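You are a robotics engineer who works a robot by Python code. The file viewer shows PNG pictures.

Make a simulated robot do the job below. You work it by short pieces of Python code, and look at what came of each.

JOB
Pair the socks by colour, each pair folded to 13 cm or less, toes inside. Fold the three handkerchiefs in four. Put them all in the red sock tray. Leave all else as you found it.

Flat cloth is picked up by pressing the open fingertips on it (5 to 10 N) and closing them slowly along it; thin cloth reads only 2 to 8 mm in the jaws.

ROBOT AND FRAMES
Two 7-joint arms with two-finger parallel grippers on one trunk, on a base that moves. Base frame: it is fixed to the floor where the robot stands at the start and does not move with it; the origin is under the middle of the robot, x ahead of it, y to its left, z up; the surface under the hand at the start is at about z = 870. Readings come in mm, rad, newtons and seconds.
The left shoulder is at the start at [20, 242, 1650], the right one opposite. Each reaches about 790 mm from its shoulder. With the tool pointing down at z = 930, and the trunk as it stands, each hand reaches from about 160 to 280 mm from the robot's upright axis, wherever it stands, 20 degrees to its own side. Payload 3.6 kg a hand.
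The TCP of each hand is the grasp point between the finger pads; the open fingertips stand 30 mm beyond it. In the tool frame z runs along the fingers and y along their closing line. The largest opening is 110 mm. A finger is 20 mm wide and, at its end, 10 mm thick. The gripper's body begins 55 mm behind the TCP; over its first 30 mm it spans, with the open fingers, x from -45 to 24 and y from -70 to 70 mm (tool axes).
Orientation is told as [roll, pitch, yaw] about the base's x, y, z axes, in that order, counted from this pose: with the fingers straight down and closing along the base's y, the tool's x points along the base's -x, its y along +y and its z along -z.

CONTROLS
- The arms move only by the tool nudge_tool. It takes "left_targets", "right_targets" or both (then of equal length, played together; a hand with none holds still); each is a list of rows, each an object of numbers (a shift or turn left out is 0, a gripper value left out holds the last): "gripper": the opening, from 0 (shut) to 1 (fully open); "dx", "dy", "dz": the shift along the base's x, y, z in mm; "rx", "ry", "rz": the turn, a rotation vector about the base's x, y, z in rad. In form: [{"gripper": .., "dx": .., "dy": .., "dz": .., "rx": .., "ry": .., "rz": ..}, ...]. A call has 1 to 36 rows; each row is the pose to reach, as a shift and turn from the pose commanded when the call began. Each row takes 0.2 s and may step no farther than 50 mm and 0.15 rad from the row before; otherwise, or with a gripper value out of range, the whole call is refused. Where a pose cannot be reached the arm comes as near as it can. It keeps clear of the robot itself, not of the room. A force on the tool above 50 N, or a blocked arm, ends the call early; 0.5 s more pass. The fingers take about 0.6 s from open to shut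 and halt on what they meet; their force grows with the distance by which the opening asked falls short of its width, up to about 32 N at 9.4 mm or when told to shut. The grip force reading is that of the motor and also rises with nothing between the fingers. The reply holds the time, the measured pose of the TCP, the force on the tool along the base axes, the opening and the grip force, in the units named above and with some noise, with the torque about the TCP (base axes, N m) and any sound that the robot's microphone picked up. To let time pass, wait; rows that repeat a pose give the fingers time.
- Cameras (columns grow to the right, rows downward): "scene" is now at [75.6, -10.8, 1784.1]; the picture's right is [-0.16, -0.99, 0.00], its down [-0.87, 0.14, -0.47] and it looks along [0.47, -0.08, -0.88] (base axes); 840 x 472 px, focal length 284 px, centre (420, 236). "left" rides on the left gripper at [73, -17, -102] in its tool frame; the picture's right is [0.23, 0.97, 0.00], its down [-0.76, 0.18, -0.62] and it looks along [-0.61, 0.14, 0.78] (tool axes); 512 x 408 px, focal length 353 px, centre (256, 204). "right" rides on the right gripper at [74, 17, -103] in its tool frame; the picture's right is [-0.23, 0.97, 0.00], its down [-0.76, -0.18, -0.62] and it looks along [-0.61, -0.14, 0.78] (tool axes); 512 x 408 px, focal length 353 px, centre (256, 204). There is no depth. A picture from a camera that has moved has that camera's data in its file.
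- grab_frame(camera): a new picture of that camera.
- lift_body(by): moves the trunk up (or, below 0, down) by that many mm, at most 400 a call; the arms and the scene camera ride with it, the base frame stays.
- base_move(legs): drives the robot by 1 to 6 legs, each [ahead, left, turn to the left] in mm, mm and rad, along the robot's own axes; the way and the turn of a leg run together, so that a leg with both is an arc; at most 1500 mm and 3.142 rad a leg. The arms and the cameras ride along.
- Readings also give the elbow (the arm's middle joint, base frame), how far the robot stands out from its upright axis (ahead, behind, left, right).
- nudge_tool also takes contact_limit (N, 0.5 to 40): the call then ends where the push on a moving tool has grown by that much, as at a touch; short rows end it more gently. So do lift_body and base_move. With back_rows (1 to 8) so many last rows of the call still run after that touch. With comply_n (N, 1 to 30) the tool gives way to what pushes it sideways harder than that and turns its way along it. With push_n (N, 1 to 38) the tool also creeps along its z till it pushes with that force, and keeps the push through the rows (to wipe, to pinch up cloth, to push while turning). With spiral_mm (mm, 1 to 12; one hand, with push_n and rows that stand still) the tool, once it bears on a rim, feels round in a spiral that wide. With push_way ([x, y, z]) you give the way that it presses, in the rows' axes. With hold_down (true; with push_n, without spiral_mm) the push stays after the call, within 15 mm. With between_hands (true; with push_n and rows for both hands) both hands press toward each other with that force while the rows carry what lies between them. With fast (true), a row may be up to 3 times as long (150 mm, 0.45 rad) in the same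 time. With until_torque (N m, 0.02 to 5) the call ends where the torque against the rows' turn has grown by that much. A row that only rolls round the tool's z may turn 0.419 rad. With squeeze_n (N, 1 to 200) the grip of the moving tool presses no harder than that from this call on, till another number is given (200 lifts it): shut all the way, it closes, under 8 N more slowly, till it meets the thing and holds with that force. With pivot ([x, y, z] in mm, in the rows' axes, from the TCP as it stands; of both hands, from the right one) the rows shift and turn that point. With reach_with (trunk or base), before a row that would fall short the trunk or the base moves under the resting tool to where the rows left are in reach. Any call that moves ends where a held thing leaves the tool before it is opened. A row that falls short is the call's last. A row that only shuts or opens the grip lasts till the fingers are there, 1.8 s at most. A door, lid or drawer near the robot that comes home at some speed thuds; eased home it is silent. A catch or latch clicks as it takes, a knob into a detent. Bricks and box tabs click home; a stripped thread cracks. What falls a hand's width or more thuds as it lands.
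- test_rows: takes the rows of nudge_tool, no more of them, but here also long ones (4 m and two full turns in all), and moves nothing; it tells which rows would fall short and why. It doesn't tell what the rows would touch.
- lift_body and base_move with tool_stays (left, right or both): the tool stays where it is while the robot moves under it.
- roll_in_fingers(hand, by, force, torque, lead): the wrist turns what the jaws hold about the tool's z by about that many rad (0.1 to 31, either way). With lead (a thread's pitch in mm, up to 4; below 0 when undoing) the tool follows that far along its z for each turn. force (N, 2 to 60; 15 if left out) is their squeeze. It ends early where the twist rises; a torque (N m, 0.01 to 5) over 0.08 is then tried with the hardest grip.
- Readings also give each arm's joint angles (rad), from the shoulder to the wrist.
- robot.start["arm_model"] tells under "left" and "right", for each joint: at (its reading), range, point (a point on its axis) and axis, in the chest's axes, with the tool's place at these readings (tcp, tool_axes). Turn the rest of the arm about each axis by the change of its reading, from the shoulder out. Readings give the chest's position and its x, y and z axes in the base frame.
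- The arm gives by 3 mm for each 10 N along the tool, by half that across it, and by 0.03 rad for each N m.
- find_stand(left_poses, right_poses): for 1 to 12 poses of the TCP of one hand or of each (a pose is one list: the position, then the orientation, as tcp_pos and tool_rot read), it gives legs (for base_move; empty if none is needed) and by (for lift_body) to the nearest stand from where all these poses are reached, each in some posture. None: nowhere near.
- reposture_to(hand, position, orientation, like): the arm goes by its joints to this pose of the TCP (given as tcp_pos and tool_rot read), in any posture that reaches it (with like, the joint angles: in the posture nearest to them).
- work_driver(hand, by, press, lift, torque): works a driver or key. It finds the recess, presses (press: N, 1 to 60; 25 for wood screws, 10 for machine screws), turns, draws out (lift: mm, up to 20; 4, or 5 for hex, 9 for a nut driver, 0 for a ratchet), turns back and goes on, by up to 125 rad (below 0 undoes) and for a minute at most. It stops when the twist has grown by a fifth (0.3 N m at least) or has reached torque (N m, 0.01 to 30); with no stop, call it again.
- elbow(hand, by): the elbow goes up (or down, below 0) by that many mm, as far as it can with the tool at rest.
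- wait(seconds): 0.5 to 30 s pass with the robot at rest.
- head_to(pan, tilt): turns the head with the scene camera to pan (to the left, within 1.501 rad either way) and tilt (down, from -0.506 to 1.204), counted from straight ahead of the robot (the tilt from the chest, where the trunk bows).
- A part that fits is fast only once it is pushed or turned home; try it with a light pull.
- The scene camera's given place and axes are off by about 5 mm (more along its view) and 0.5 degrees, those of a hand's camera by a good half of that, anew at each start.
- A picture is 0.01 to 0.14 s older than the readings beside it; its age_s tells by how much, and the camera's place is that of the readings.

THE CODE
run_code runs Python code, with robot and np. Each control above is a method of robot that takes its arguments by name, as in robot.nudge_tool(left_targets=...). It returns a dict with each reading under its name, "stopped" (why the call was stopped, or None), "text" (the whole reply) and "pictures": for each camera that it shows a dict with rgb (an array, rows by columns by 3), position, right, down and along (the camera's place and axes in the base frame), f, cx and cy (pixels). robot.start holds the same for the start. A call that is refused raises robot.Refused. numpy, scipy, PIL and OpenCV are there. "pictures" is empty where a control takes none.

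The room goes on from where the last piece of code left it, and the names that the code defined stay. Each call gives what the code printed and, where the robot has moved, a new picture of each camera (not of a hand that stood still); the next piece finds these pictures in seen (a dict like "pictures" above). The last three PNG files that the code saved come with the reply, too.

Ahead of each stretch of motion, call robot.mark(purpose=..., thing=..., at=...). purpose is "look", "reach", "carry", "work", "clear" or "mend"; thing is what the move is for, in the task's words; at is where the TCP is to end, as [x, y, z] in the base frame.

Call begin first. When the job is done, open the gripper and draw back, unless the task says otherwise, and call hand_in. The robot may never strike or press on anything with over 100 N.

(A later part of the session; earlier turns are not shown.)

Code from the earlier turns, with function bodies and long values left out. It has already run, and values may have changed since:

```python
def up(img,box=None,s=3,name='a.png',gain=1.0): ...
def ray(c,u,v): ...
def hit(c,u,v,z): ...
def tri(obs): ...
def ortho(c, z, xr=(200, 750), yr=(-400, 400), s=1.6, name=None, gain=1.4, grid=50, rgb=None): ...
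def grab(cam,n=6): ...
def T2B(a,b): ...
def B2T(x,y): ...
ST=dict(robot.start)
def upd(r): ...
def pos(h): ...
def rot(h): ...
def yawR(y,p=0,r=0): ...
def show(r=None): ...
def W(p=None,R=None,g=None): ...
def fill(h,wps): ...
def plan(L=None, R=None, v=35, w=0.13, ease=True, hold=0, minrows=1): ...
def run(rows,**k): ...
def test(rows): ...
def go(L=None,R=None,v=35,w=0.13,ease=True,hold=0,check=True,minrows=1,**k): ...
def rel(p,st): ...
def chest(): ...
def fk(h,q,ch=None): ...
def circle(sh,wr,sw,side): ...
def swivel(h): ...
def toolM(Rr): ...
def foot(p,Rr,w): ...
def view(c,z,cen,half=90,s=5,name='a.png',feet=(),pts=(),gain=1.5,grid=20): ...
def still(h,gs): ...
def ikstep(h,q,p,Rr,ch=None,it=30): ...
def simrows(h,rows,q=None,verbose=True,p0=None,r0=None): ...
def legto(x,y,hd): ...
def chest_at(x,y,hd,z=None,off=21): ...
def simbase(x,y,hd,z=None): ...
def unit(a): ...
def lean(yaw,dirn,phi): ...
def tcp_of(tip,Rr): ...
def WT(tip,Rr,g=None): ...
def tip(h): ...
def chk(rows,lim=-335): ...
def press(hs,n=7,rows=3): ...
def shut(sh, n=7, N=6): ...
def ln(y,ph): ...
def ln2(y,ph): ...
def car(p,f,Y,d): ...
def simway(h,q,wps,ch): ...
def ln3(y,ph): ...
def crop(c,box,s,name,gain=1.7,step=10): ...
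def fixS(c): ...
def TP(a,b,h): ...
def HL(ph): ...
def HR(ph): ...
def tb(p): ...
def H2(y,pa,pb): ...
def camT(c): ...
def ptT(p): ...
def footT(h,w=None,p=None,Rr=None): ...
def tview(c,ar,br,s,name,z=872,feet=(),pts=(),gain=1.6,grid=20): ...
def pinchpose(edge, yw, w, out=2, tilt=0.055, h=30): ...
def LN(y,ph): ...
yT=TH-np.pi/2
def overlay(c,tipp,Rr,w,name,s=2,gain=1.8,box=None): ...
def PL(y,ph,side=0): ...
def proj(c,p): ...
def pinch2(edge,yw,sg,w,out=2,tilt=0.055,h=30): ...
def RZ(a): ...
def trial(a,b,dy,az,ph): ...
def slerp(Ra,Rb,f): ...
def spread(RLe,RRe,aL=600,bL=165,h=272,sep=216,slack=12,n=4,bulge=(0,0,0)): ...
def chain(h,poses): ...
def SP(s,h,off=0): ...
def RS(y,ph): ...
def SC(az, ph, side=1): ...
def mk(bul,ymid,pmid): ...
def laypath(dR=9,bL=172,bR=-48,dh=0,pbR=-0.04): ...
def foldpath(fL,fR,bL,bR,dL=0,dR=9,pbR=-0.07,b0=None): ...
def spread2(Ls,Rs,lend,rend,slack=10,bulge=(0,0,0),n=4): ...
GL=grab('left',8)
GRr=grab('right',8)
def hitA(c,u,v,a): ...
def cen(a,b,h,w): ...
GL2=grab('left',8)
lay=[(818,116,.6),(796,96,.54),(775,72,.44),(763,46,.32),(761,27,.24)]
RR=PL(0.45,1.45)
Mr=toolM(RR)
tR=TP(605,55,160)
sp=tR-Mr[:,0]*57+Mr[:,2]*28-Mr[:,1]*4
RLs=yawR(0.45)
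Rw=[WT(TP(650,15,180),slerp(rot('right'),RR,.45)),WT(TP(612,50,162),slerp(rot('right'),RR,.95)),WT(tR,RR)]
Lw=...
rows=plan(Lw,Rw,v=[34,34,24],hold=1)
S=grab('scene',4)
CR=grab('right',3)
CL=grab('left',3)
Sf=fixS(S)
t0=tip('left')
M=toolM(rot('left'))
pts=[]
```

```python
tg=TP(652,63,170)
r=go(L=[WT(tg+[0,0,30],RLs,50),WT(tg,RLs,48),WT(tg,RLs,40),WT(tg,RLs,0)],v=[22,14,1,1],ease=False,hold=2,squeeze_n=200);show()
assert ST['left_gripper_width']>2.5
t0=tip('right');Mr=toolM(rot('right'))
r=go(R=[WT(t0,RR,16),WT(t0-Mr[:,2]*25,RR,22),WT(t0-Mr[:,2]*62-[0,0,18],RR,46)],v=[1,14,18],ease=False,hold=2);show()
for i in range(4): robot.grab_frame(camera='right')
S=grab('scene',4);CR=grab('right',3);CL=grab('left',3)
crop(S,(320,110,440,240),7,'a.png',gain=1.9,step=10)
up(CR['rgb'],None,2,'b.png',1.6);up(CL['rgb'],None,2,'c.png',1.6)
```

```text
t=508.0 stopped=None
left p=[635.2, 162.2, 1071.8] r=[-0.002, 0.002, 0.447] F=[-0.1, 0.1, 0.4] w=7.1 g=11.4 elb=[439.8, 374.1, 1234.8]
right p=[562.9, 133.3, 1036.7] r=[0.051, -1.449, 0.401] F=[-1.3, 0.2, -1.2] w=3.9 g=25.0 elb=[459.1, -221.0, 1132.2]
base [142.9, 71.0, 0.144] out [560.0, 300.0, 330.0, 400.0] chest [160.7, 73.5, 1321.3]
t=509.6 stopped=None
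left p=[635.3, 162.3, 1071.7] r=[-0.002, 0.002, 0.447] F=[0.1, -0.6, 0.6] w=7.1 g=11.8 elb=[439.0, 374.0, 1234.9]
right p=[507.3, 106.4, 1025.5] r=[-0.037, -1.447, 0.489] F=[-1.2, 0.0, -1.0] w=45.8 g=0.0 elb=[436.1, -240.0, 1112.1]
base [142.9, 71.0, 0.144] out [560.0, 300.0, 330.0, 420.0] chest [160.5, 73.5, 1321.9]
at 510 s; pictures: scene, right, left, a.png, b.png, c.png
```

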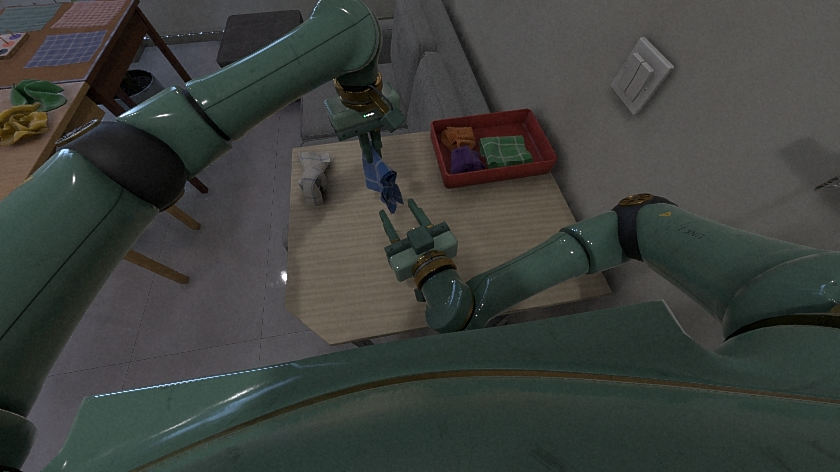

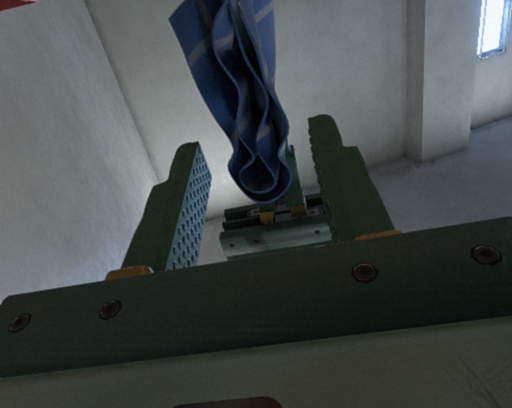

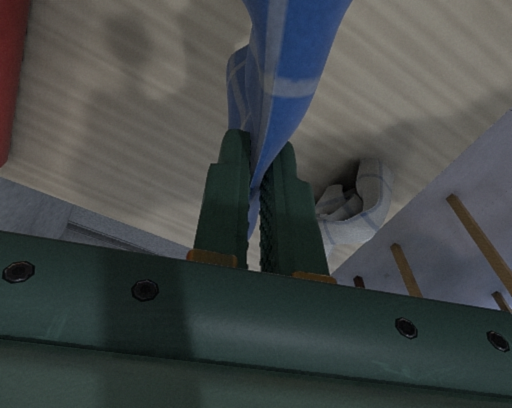

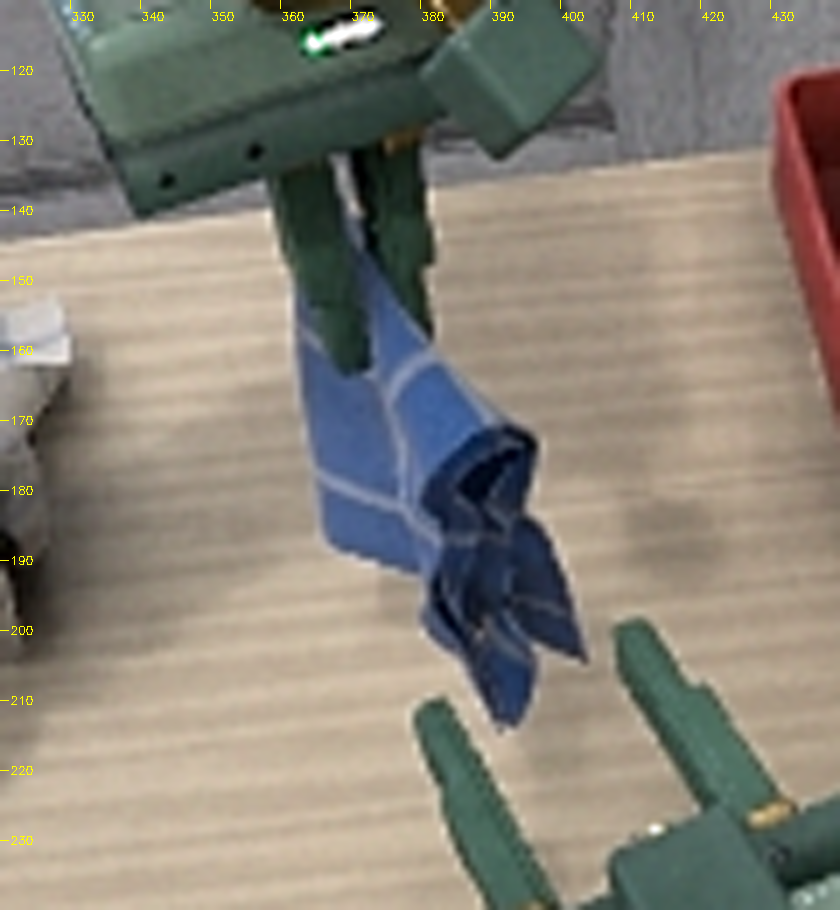

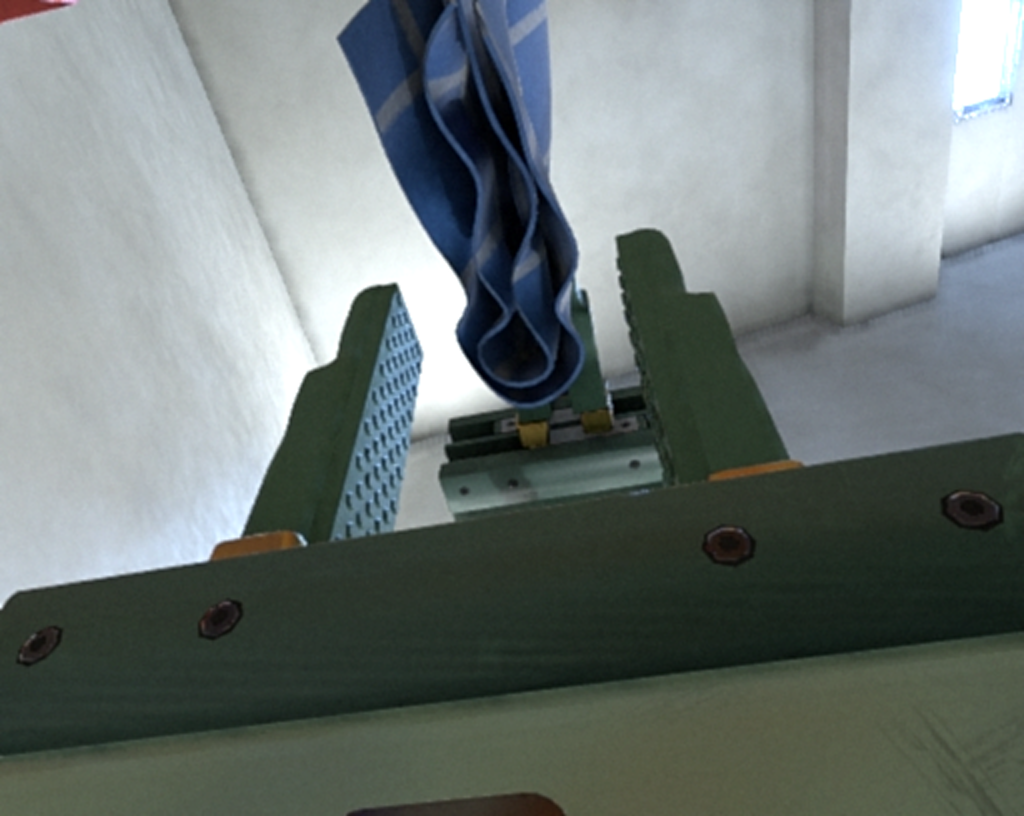

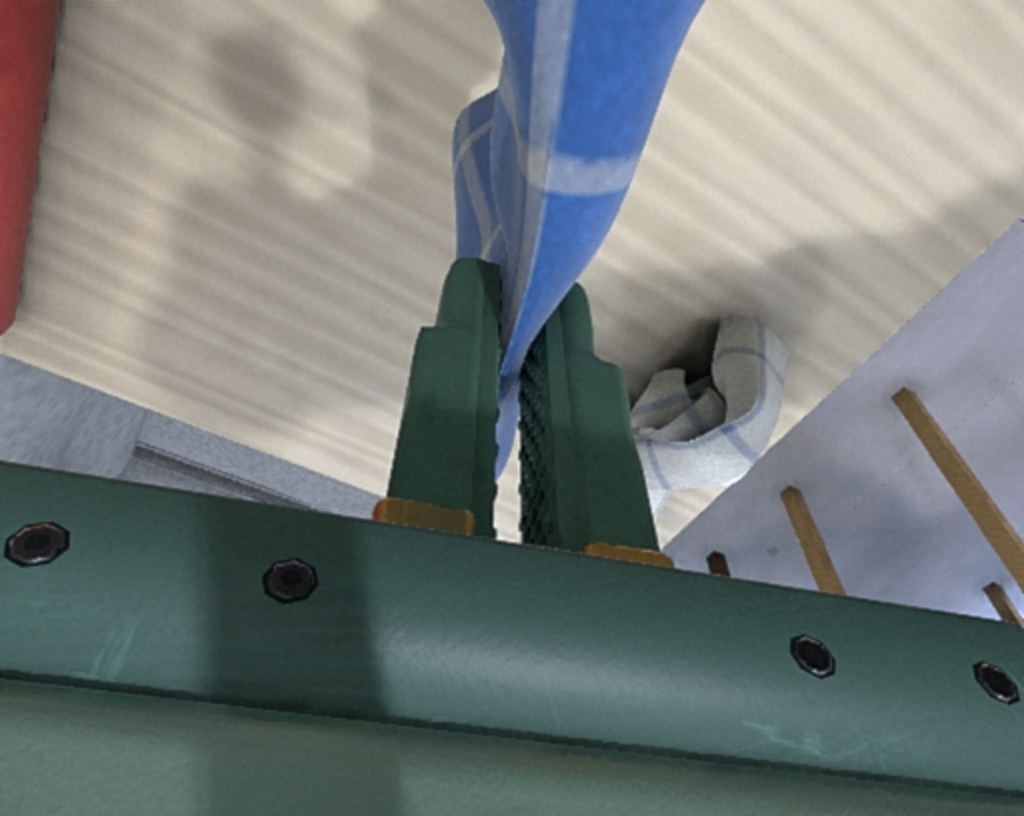

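```python
Sf=fixS(S);t0=tip('right');M=toolM(rot('right'));w=ST['right_gripper_width']
for sg in (-1,1): print('scene tip pred',[proj(Sf,t0+M[:,0]*x+M[:,1]*sg*(w/2+5)).round(1) for x in (-10,10)])
Sr=dict(Sf);Sr['cx']=Sf['cx']+1.2;Sr['cy']=Sf['cy']+1.2
for n,s,l in [('L1 corner',(403.5,204.5),(169,19)),('loop',(392,171),(265,203)),('L1 stripe',(400.5,197.5),(188,62)),('L1 neck',(395,183),(232,150))]:
    p,e=tri([(Sr,*s),(CR,*l)]);print(n,tb(p),e,((p-t0)@M).round(1))
print(tb(t0),((tip('left')-t0)@M).round())
crop(CR,(160,0,320,220),4,'a.png',gain=2.2,step=10)
```

```text
scene tip pred [array([408.1, 197.2]), array([409.1, 204.4])]
scene tip pred [array([380. , 208.8]), array([381.9, 215.7])]
L1 corner [589.  20.  95.] [np.float64(0.1), np.float64(0.1)] [ 49.6 -28.3  42.5]
loop [588.  38. 202.] [np.float64(3.5), np.float64(3.5)] [-56.4 -11.2  33.4]
L1 stripe [593.  24. 115.] [np.float64(1.0), np.float64(1.0)] [ 29.5 -26.3  45.3]
L1 neck [592.  32. 164.] [np.float64(0.3), np.float64(0.3)] [-19.7 -18.2  39.9]
[546.  37. 150.] [-33.  -6. 106.]
at 510 s; pictures: a.png
```

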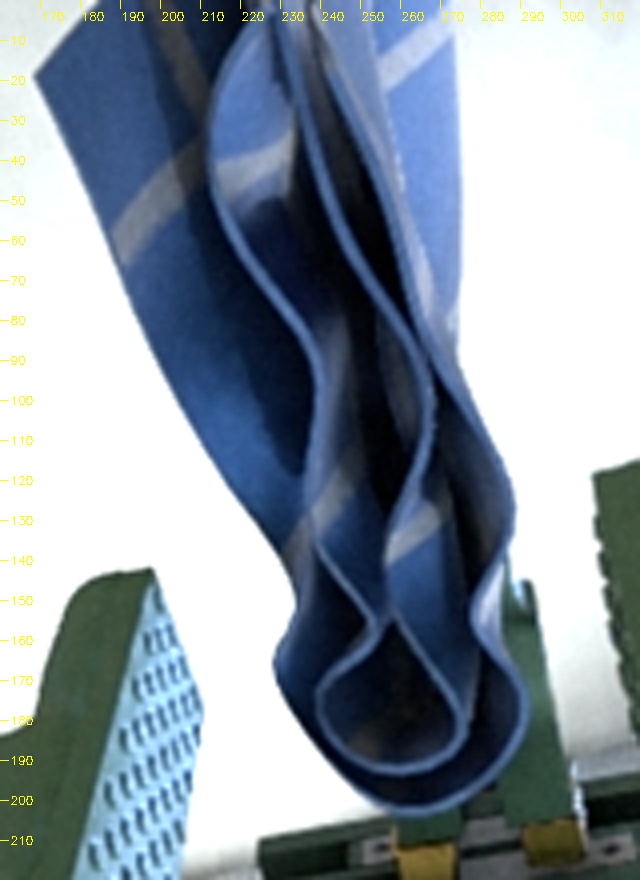

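```python
tg=t0+M[:,2]*74-M[:,1]*6
robot.mark(purpose='mend',thing='folded blue handkerchief: take all four layers',at=[float(x) for x in tcp_of(tg,RR)])
r=go(R=[WT(tg-M[:,2]*48,RR,54),WT(tg,RR,52),WT(tg,RR,30),WT(tg,RR,12),WT(tg,RR,0)],v=[14,16,1,1,1],ease=False,hold=2,squeeze_n=200);show()
S=grab('scene',4);CR=grab('right',3)
crop(S,(320,110,440,240),7,'a.png',gain=1.9,step=10)
up(CR['rgb'],None,2,'b.png',1.8)
crop(GL2,(70,10,230,220),5,'c.png',gain=1.6,step=10)
```

```text
t=516.7 stopped=None
left p=[635.2, 162.2, 1071.8] r=[-0.002, 0.002, 0.447] F=[-0.2, -0.3, 0.5] w=7.1 g=11.6 elb=[439.0, 374.0, 1234.9]
right p=[576.1, 133.2, 1016.6] r=[0.007, -1.457, 0.441] F=[-1.5, 0.2, -1.2] w=5.1 g=6.5 elb=[459.1, -217.8, 1132.0]
base [142.9, 71.0, 0.144] out [560.0, 300.0, 330.0, 400.0] chest [160.4, 73.5, 1321.9]
at 517 s; pictures: scene, right, a.png, b.png, c.png
```

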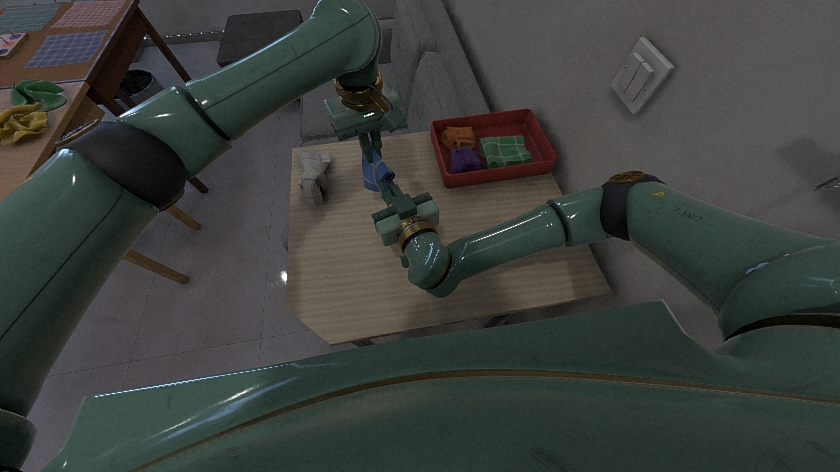

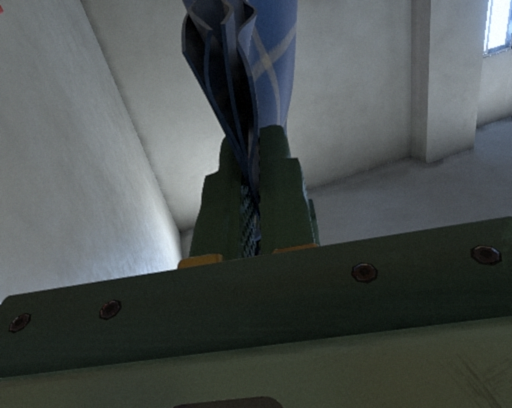

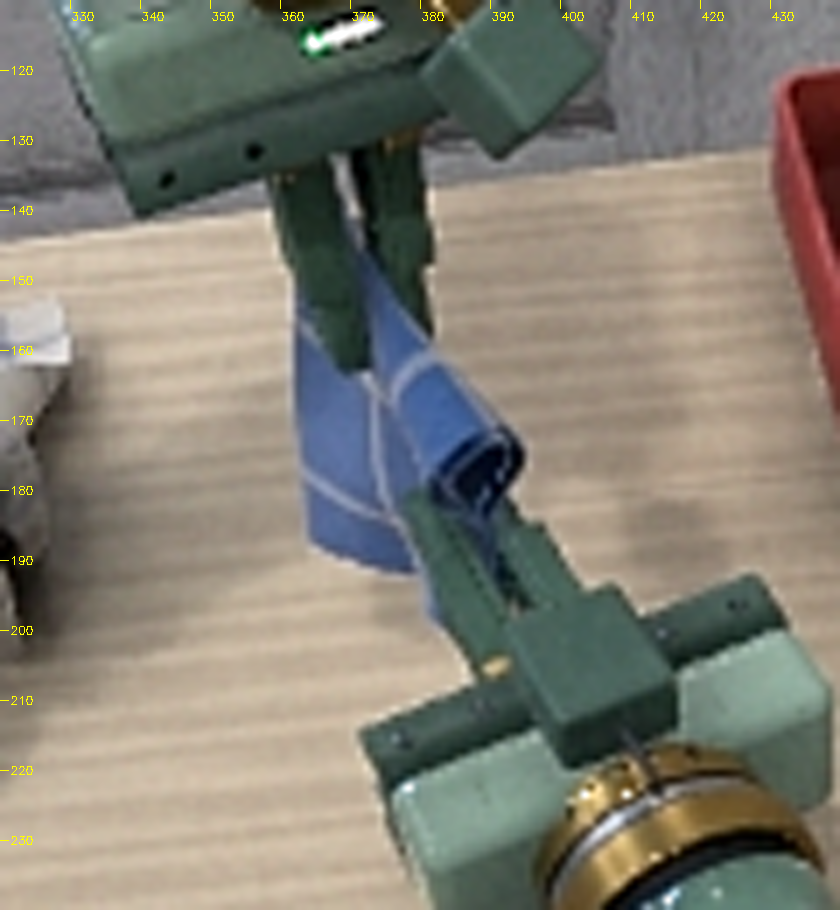

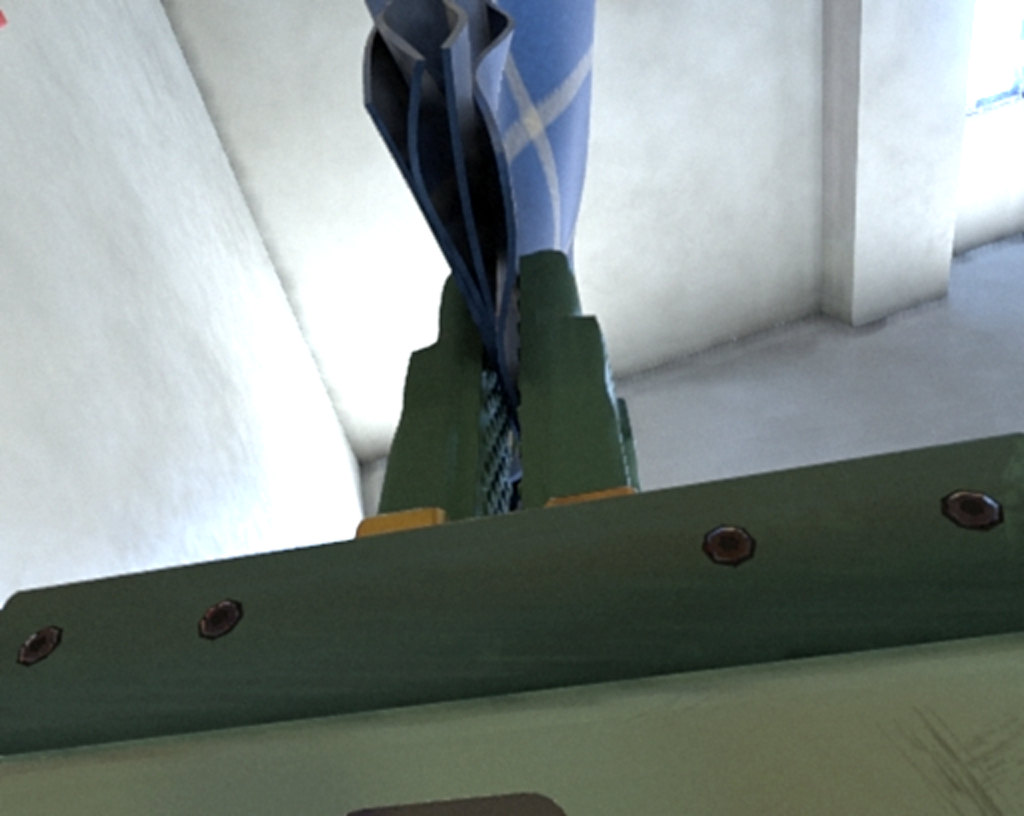

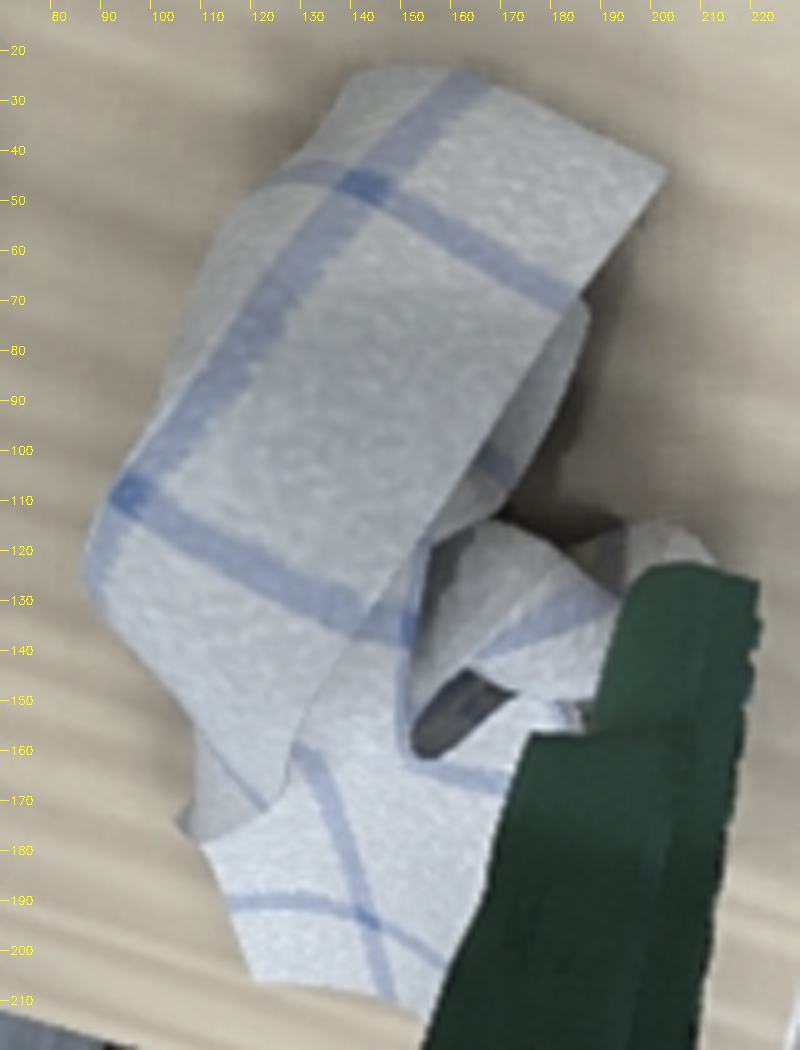

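```python
for n,obs in [('A 24/120',[(GL,319.5,142.5),(GL2,96,109),(GRr,204,162)]),('B 24/168',[(GL,296,115),(GL2,143,47)]),('pleat120',[(GL,333,122),(GL2,143,133)]),('72/120',[(GL,337,118),(GL2,152,136),(GRr,205,183)]),('pleat168',[(GL,309,95),(GL2,185,70)]),('sharp',[(GL,300,82),(GL2,203,44)]),('far corner',[(GL,404,150),(GL2,121,206),(GRr,111,143)]),('far x',[(GL,395,132.5),(GL2,143.5,194),(GRr,133,153)]),('x72',[(GL,363,136),(GL2,131,161)]),('near24',[(GL,289,103),(GL2,163,25)])]:
    p,e=tri(obs);print(n,tb(p),e)
print(ST['right_grasp_force'])
```

```text
A 24/120 [712. 215.  61.] [np.float64(1.7), np.float64(1.8), np.float64(0.2)]
B 24/168 [681. 234.  43.] [np.float64(1.2), np.float64(1.2)]
pleat120 [712. 246.  72.] [np.float64(1.1), np.float64(1.1)]
72/120 [721. 246.  60.] [np.float64(1.5), np.float64(1.4), np.float64(0.5)]
pleat168 [690. 256.  37.] [np.float64(0.8), np.float64(0.8)]
sharp [685. 258.  10.] [np.float64(0.3), np.float64(0.3)]
far corner [853. 197.   6.] [np.float64(1.4), np.float64(1.4), np.float64(0.3)]
far x [830. 218.   4.] [np.float64(1.5), np.float64(1.4), np.float64(0.6)]
x72 [776. 217.  27.] [np.float64(2.1), np.float64(2.1)]
near24 [675. 238.  24.] [np.float64(0.8), np.float64(0.8)]
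6.5
at 517 s; pictures: none, as the robot has not moved
```

```python
bT=-298;l0=tip('left');r0=tip('right');Rr0=rot('right')
RLa=H2(0.0,0.15,0)
Lw=[WT(l0,RLs,26),WT(l0+[0,0,42],RLs,30),WT(TP(668,120,205),slerp(RLs,RLa,.3),45),WT(TP(695,190,160),slerp(RLs,RLa,.7),62),WT(TP(710,224,112),RLa,72)]+[WT(TP(710,224,112),RLa,72)]*2
Rw=[WT(r0,Rr0,0),WT(r0,Rr0),WT(TP(635,10,160),PL(0.15,0.9)),WT(TP(690,-70,178),H2(-.5,.42,0.05)),WT(TP(765,-160,178),RS(-1,.45)),WT(TP(822,-258,168),RS(yT,.58)),WT(TP(835,bT,140),RS(yT,.62))]
Rl_=[WT(TP(a,bT,h),RS(yT,l)) for a,h,l in lay]
chain('right',Rw[2:]+Rl_);chain('left',Lw[1:5])
rows=plan(Lw,Rw,v=[2,20,32,32,32,32,26],w=0.14,ease=False,hold=1);print(len(rows['right_targets']),chk(rows))
```

```text
right [612.  10. 179.] [ 0.94  0.35 -1.39  2.    0.73 -2.03  2.08] 0.0 elb [ 426. -275.  262.]
right [678. -71. 205.] [ 0.98  0.41 -0.93  1.73  1.37 -2.06  2.29] 0.0 elb [ 434. -298.  286.]
right [ 753. -165.  205.] [ 0.98  0.48 -0.7   1.41  1.38 -1.78  2.24] 0.0 elb [ 429. -322.  295.]
right [ 806. -258.  193.] [ 0.98  0.5  -0.64  1.21  1.08 -1.52  2.35] 0.0 elb [ 426. -330.  298.]
right [ 818. -298.  164.] [ 0.96  0.53 -0.63  1.08  1.04 -1.31  2.17] 0.0 elb [ 421. -337.  296.]
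right [ 801. -298.  141.] [ 0.9   0.55 -0.63  1.13  1.03 -1.3   2.19] 0.0 elb [ 408. -343.  284.]
right [ 781. -298.  122.] [ 0.85  0.57 -0.63  1.18  1.06 -1.36  2.23] 0.0 elb [ 398. -349.  276.]
right [ 762. -298.   99.] [ 0.84  0.57 -0.65  1.16  1.12 -1.43  2.24] 0.0 elb [ 396. -348.  272.]
right [ 754. -298.   74.] [ 0.87  0.52 -0.66  1.02  1.17 -1.5   2.21] 0.0 elb [ 407. -334.  274.]
right [ 754. -298.   56.] [ 0.92  0.45 -0.68  0.85  1.18 -1.51  2.15] 0.0 elb [ 422. -315.  280.]
left [652.  63. 242.] [ 1.41  0.14 -1.29  1.29  2.05 -2.17  2.15] 0.0 elb [498. 304. 390.]
left [667. 120. 235.] [ 1.36  0.28 -1.24  1.39  1.99 -2.18  1.96] 0.0 elb [490. 349. 377.]
left [692. 190. 190.] [ 1.21  0.41 -1.13  1.4   1.76 -2.08  1.54] 0.0 elb [467. 389. 340.]
left [706. 224. 142.] [ 1.09  0.45 -1.08  1.35  1.57 -1.91  1.21] 0.0 elb [450. 402. 313.]
right pred elbow end [ 468. -269. 1168.] min b -337 max err 0.0 q [ 0.96  0.53 -0.63  1.08  1.04 -1.31  2.17]
elbow near wall
24 False
at 517 s; pictures: scene
```

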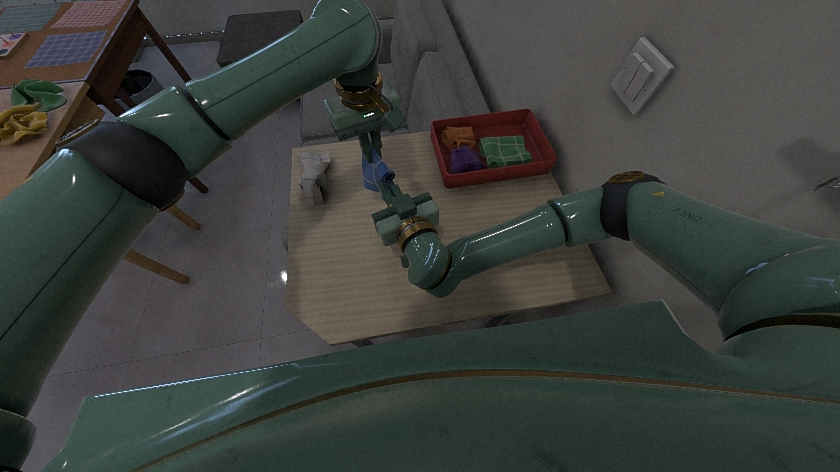

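```python
def tryp(mid,pb):
    Rw=[WT(r0,Rr0,0),WT(r0,Rr0)]+mid+[WT(TP(822,-258,168),H2(yT,.58,pb)),WT(TP(835,bT,140),H2(yT,.62,pb))]
    Rl_=[WT(TP(a,bT,h),H2(yT,l,pb)) for a,h,l in lay]
    rows=plan(None,Rw+Rl_,v=32,w=0.14,ease=False);q,mb=simrows('right',rows,verbose=False);return Rw,Rl_,round(mb),len(rows['right_targets'])
mids={'a':[WT(TP(635,10,160),PL(0.45,0.8)),WT(TP(690,-70,178),H2(-.2,.3,0.15)),WT(TP(765,-160,178),RS(-.9,.42))],
'b':[WT(TP(640,10,160),PL(-0.1,1.1)),WT(TP(700,-70,178),H2(-.7,.6,-0.1)),WT(TP(765,-160,178),H2(-1.15,.52,0))],
'c':[WT(TP(635,10,160),PL(0.5,0.7)),WT(TP(680,-60,178),H2(0.0,.15,0.2)),WT(TP(765,-160,178),RS(-.8,.42))]}
for k,m in mids.items():
    for pb in (0,-0.05): print(k,pb,tryp(m,pb)[2:])
```

```text
a 0 (-385, 26)
a -0.05 (-383, 26)
b 0 (-308, 24)
b -0.05 (-308, 24)
c 0 (-387, 27)
c -0.05 (-384, 27)
at 517 s; pictures: none, as the robot has not moved
```

```python
Rw,Rl_,mb,n=tryp(mids['b'],0)
chain('right',Rw[2:]+Rl_)
rows=plan(Lw,Rw,v=[2,20,32,32,32,32,26],w=0.14,ease=False,hold=1);assert chk(rows)
robot.mark(purpose='carry',thing='folded blue handkerchief to the tray',at=[float(x) for x in Rl_[-1][0]])
r=run(rows);show()
S=grab('scene',4);CR=grab('right',3);CL=grab('left',4)
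crop(S,(420,70,580,210),6,'a.png',gain=1.9,step=10)
up(CR['rgb'],None,2,'b.png',1.6);up(CL['rgb'],None,2,'c.png',1.4)
```

```text
right [614.  17. 174.] [ 0.73  0.17 -1.3   1.84  0.38 -2.22  2.19] 0.0 elb [ 390. -220.  211.]
right [683. -68. 203.] [ 0.71  0.17 -0.66  1.78  0.9  -2.21  2.26] 0.0 elb [ 397. -231.  218.]
right [ 750. -160.  204.] [ 0.79  0.23 -0.39  1.52  0.96 -2.    2.33] 0.0 elb [ 414. -256.  241.]
right [ 806. -258.  193.] [ 0.88  0.33 -0.3   1.21  0.89 -1.65  2.21] 0.0 elb [ 426. -287.  268.]
right [ 818. -298.  164.] [ 0.88  0.38 -0.3   1.08  0.86 -1.43  2.04] 0.0 elb [ 422. -302.  271.]
right [ 801. -298.  141.] [ 0.81  0.39 -0.29  1.13  0.86 -1.43  2.06] 0.0 elb [ 407. -306.  256.]
right [ 781. -298.  122.] [ 0.76  0.4  -0.29  1.18  0.89 -1.49  2.09] 0.0 elb [ 396. -309.  245.]
right [ 762. -298.   99.] [ 0.74  0.4  -0.29  1.16  0.93 -1.58  2.12] 0.0 elb [ 393. -307.  242.]
right [ 754. -298.   74.] [ 0.78  0.37 -0.3   1.02  0.95 -1.63  2.11] 0.0 elb [ 404. -298.  248.]
right [ 754. -298.   56.] [ 0.85  0.33 -0.33  0.85  0.94 -1.62  2.06] 0.0 elb [ 420. -288.  261.]
right pred elbow end [ 463. -234. 1143.] min b -302 max err 0.0 q [ 0.88  0.38 -0.3   1.08  0.86 -1.43  2.05]
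t=521.9 stopped=None
left p=[663.4, 329.0, 1013.3] r=[0.021, -0.148, -0.002] F=[-0.3, 0.1, 0.4] w=71.1 g=0.0 elb=[382.8, 467.1, 1185.8]
right p=[853.5, -169.5, 1036.2] r=[0.621, -0.005, -1.415] F=[-1.0, -0.4, -0.4] w=5.1 g=6.7 elb=[461.8, -233.8, 1141.8]
base [142.9, 71.0, 0.144] out [700.0, 300.0, 430.0, 420.0] chest [160.4, 73.7, 1321.5]
at 523 s; pictures: scene, right, left, a.png, b.png, c.png
```

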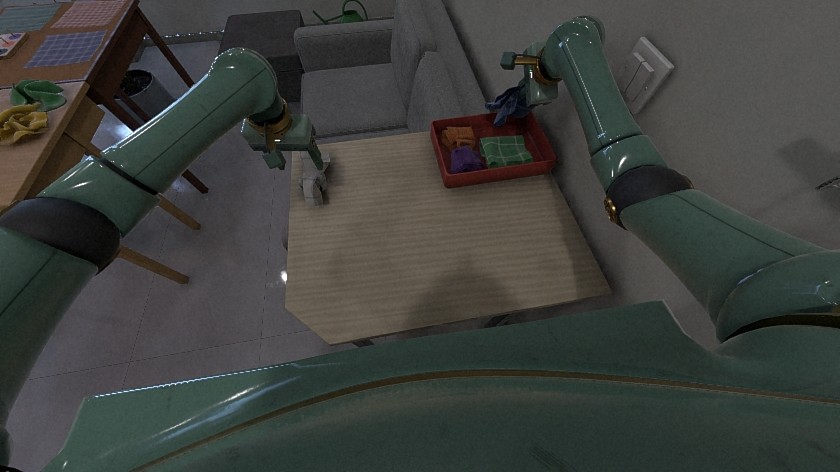

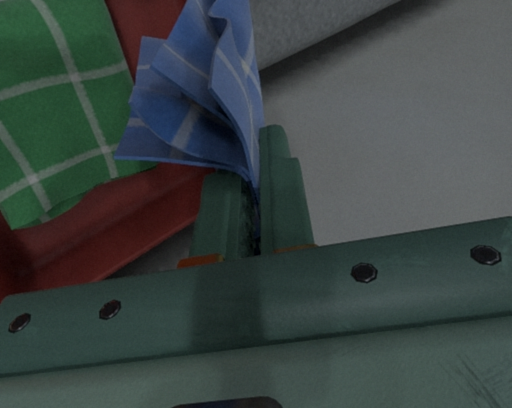

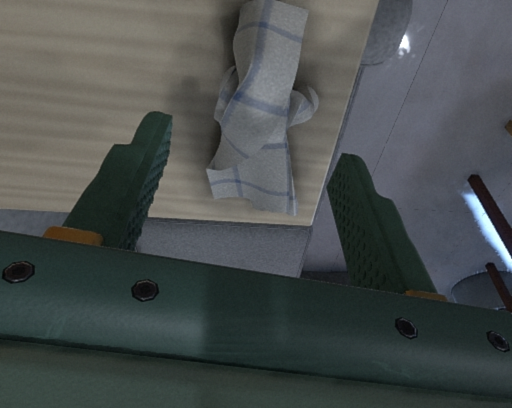

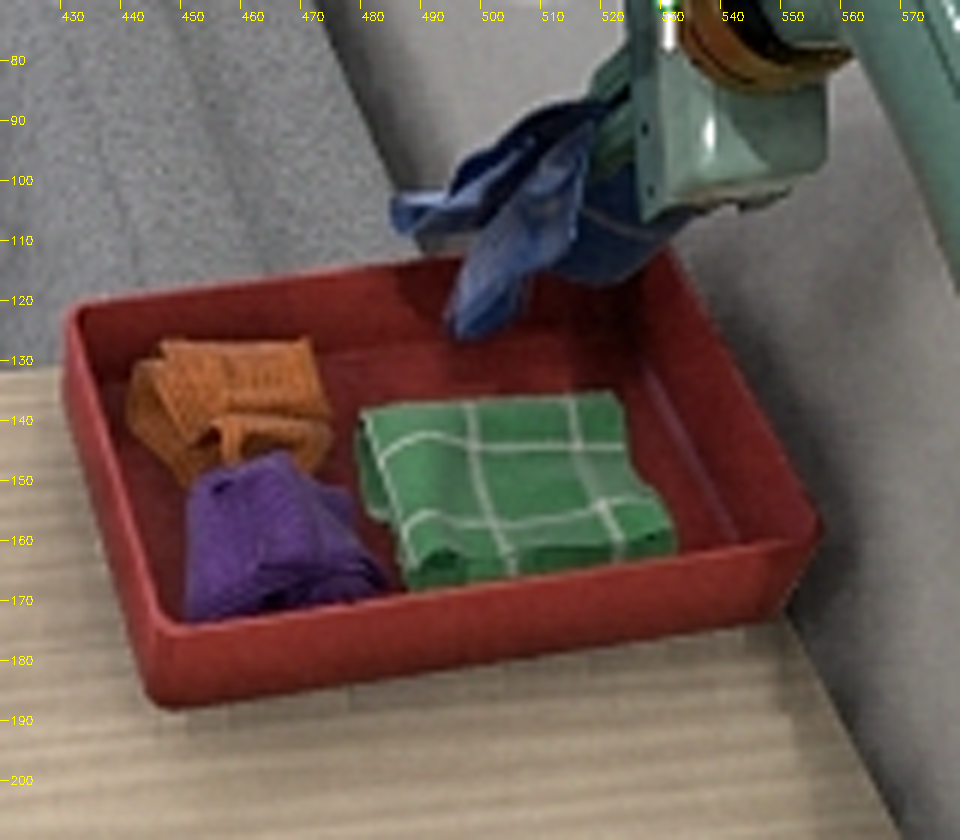

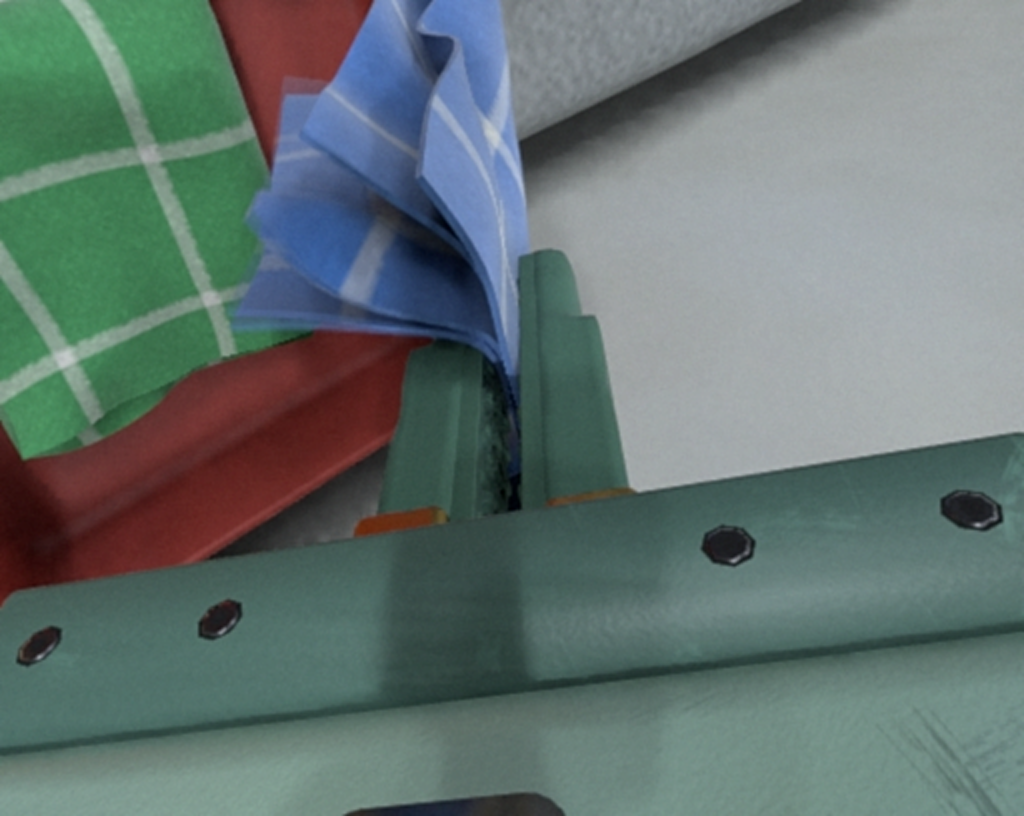

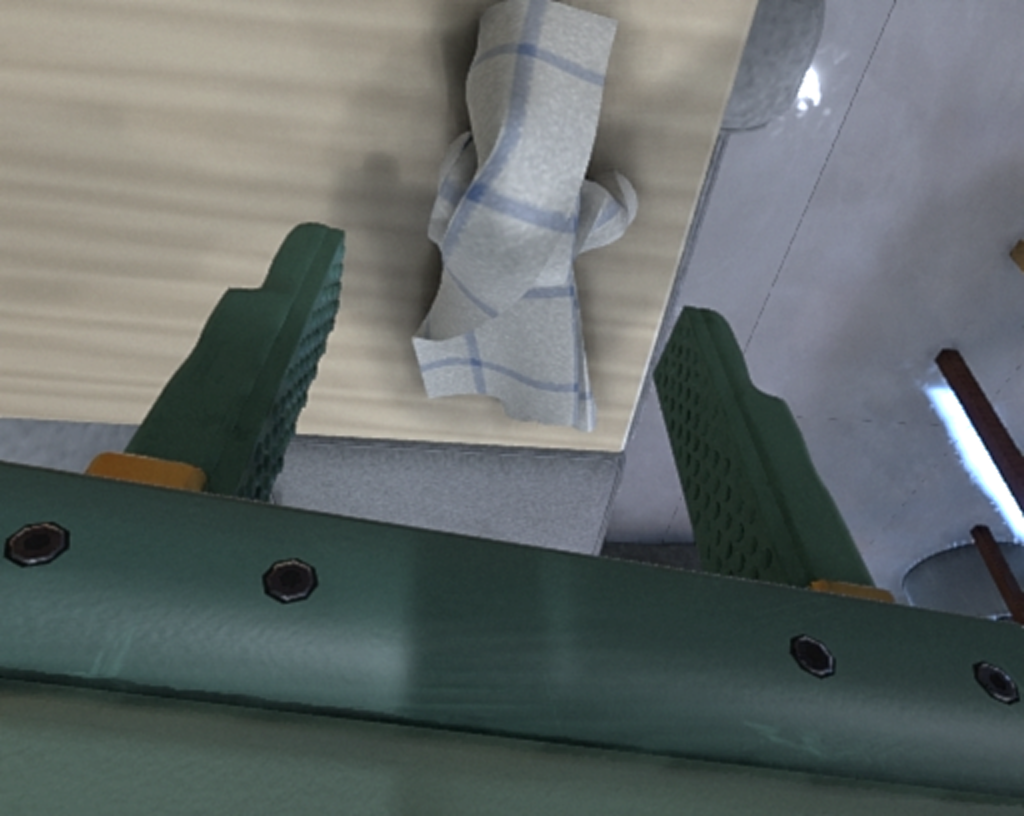

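```python
for i in range(4): robot.grab_frame(camera='right')
S=grab('scene',5);CR=grab('right',4);Sf=fixS(S)
crop(S,(475,75,545,135),14,'a.png',gain=2.4,step=5)
crop(CR,(100,0,290,200),5,'b.png',gain=1.9,step=10)
for s,l in [((497,126),(143,44)),((515,110),(118,160))]:
    p,e=tri([(Sf,*s),(CR,*l)]);print(tb(p),e)
print(tb(tip('right')),proj(Sf,tip('right')))
```

```text
[ 831. -265.   49.] [np.float64(4.9), np.float64(4.9)]
[ 784. -278.  132.] [np.float64(0.9), np.float64(0.9)]
[ 835. -298.  140.] [516.34312397  92.62891173]
at 523 s; pictures: a.png, b.png
```

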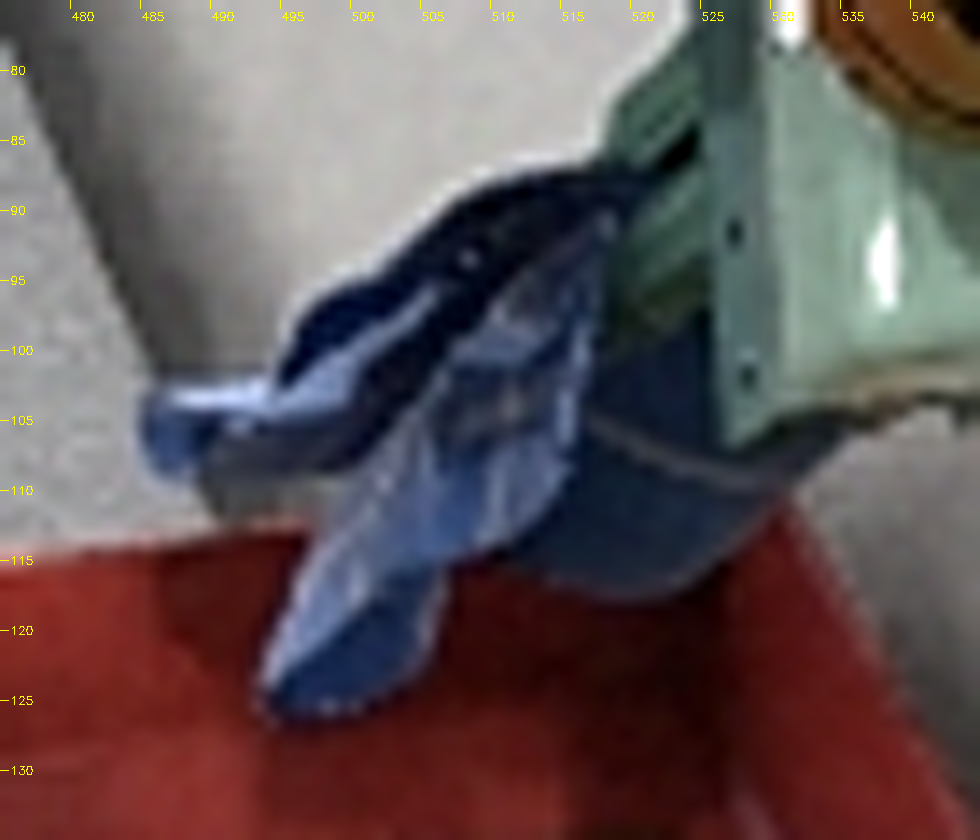

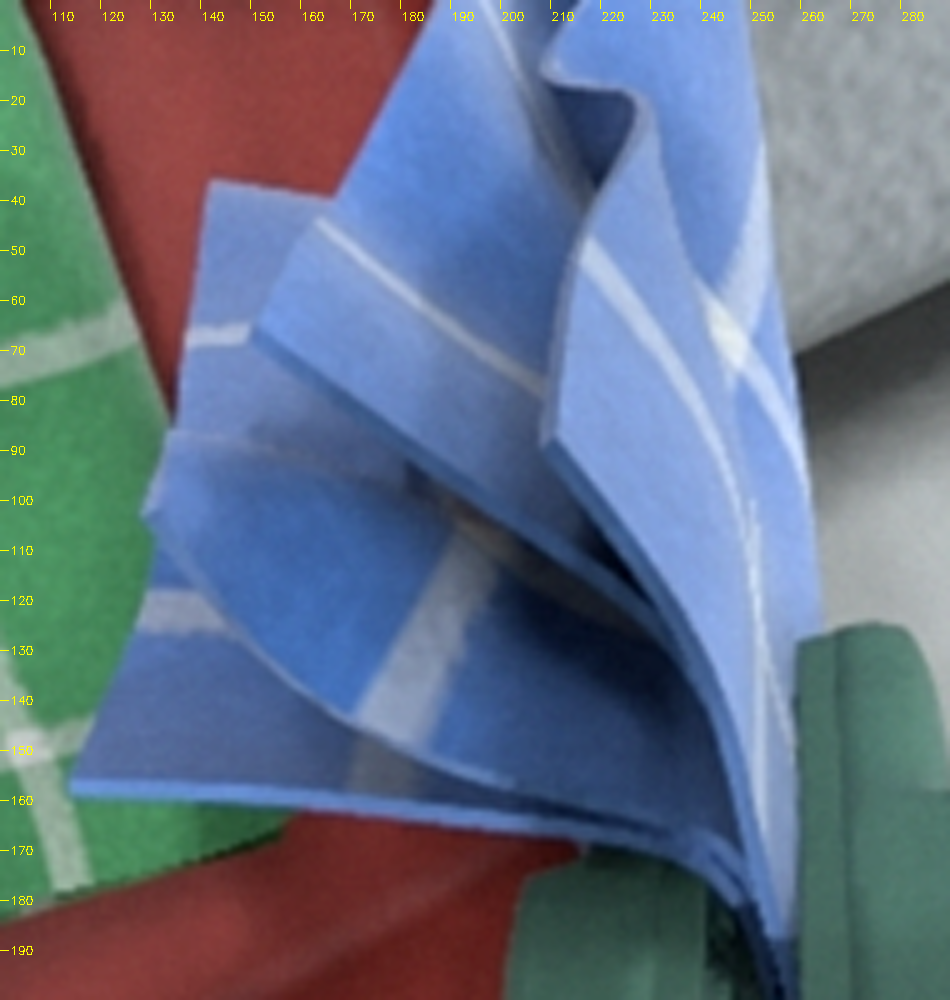

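```python
pth=[(837,-280,110,.6),(814,-285,91,.55),(789,-294,70,.45),(771,-301,46,.33),(765,-303,28,.25)]
Rl_=[WT(TP(a,b,h),RS(yT,l)) for a,b,h,l in pth]
rows=plan(None,Rl_,v=14,hold=0);assert chk(rows)
r=run(rows);show()
S=grab('scene',5);CR=grab('right',4);Sf=fixS(S)
crop(S,(440,100,570,190),8,'a.png',gain=2.2,step=10)
up(CR['rgb'],None,2,'b.png',1.7)
```

```text
right pred elbow end [ 461. -220. 1135.] min b -299 max err 0.0 q [ 0.86  0.33 -0.32  0.83  0.93 -1.59  2.04]
t=525.6 stopped=None
left p=[663.6, 328.9, 1013.2] r=[0.022, -0.149, -0.002] F=[-0.3, 0.2, 0.7] w=71.1 g=0.1 elb=[382.8, 467.1, 1185.8]
right p=[794.6, -184.1, 929.2] r=[0.248, 0.004, -1.419] F=[-0.8, -0.4, -0.2] w=4.8 g=6.8 elb=[461.3, -222.2, 1135.0]
base [142.9, 71.0, 0.144] out [650.0, 300.0, 430.0, 410.0] chest [160.6, 73.6, 1321.6]
at 526 s; pictures: scene, right, a.png, b.png
```

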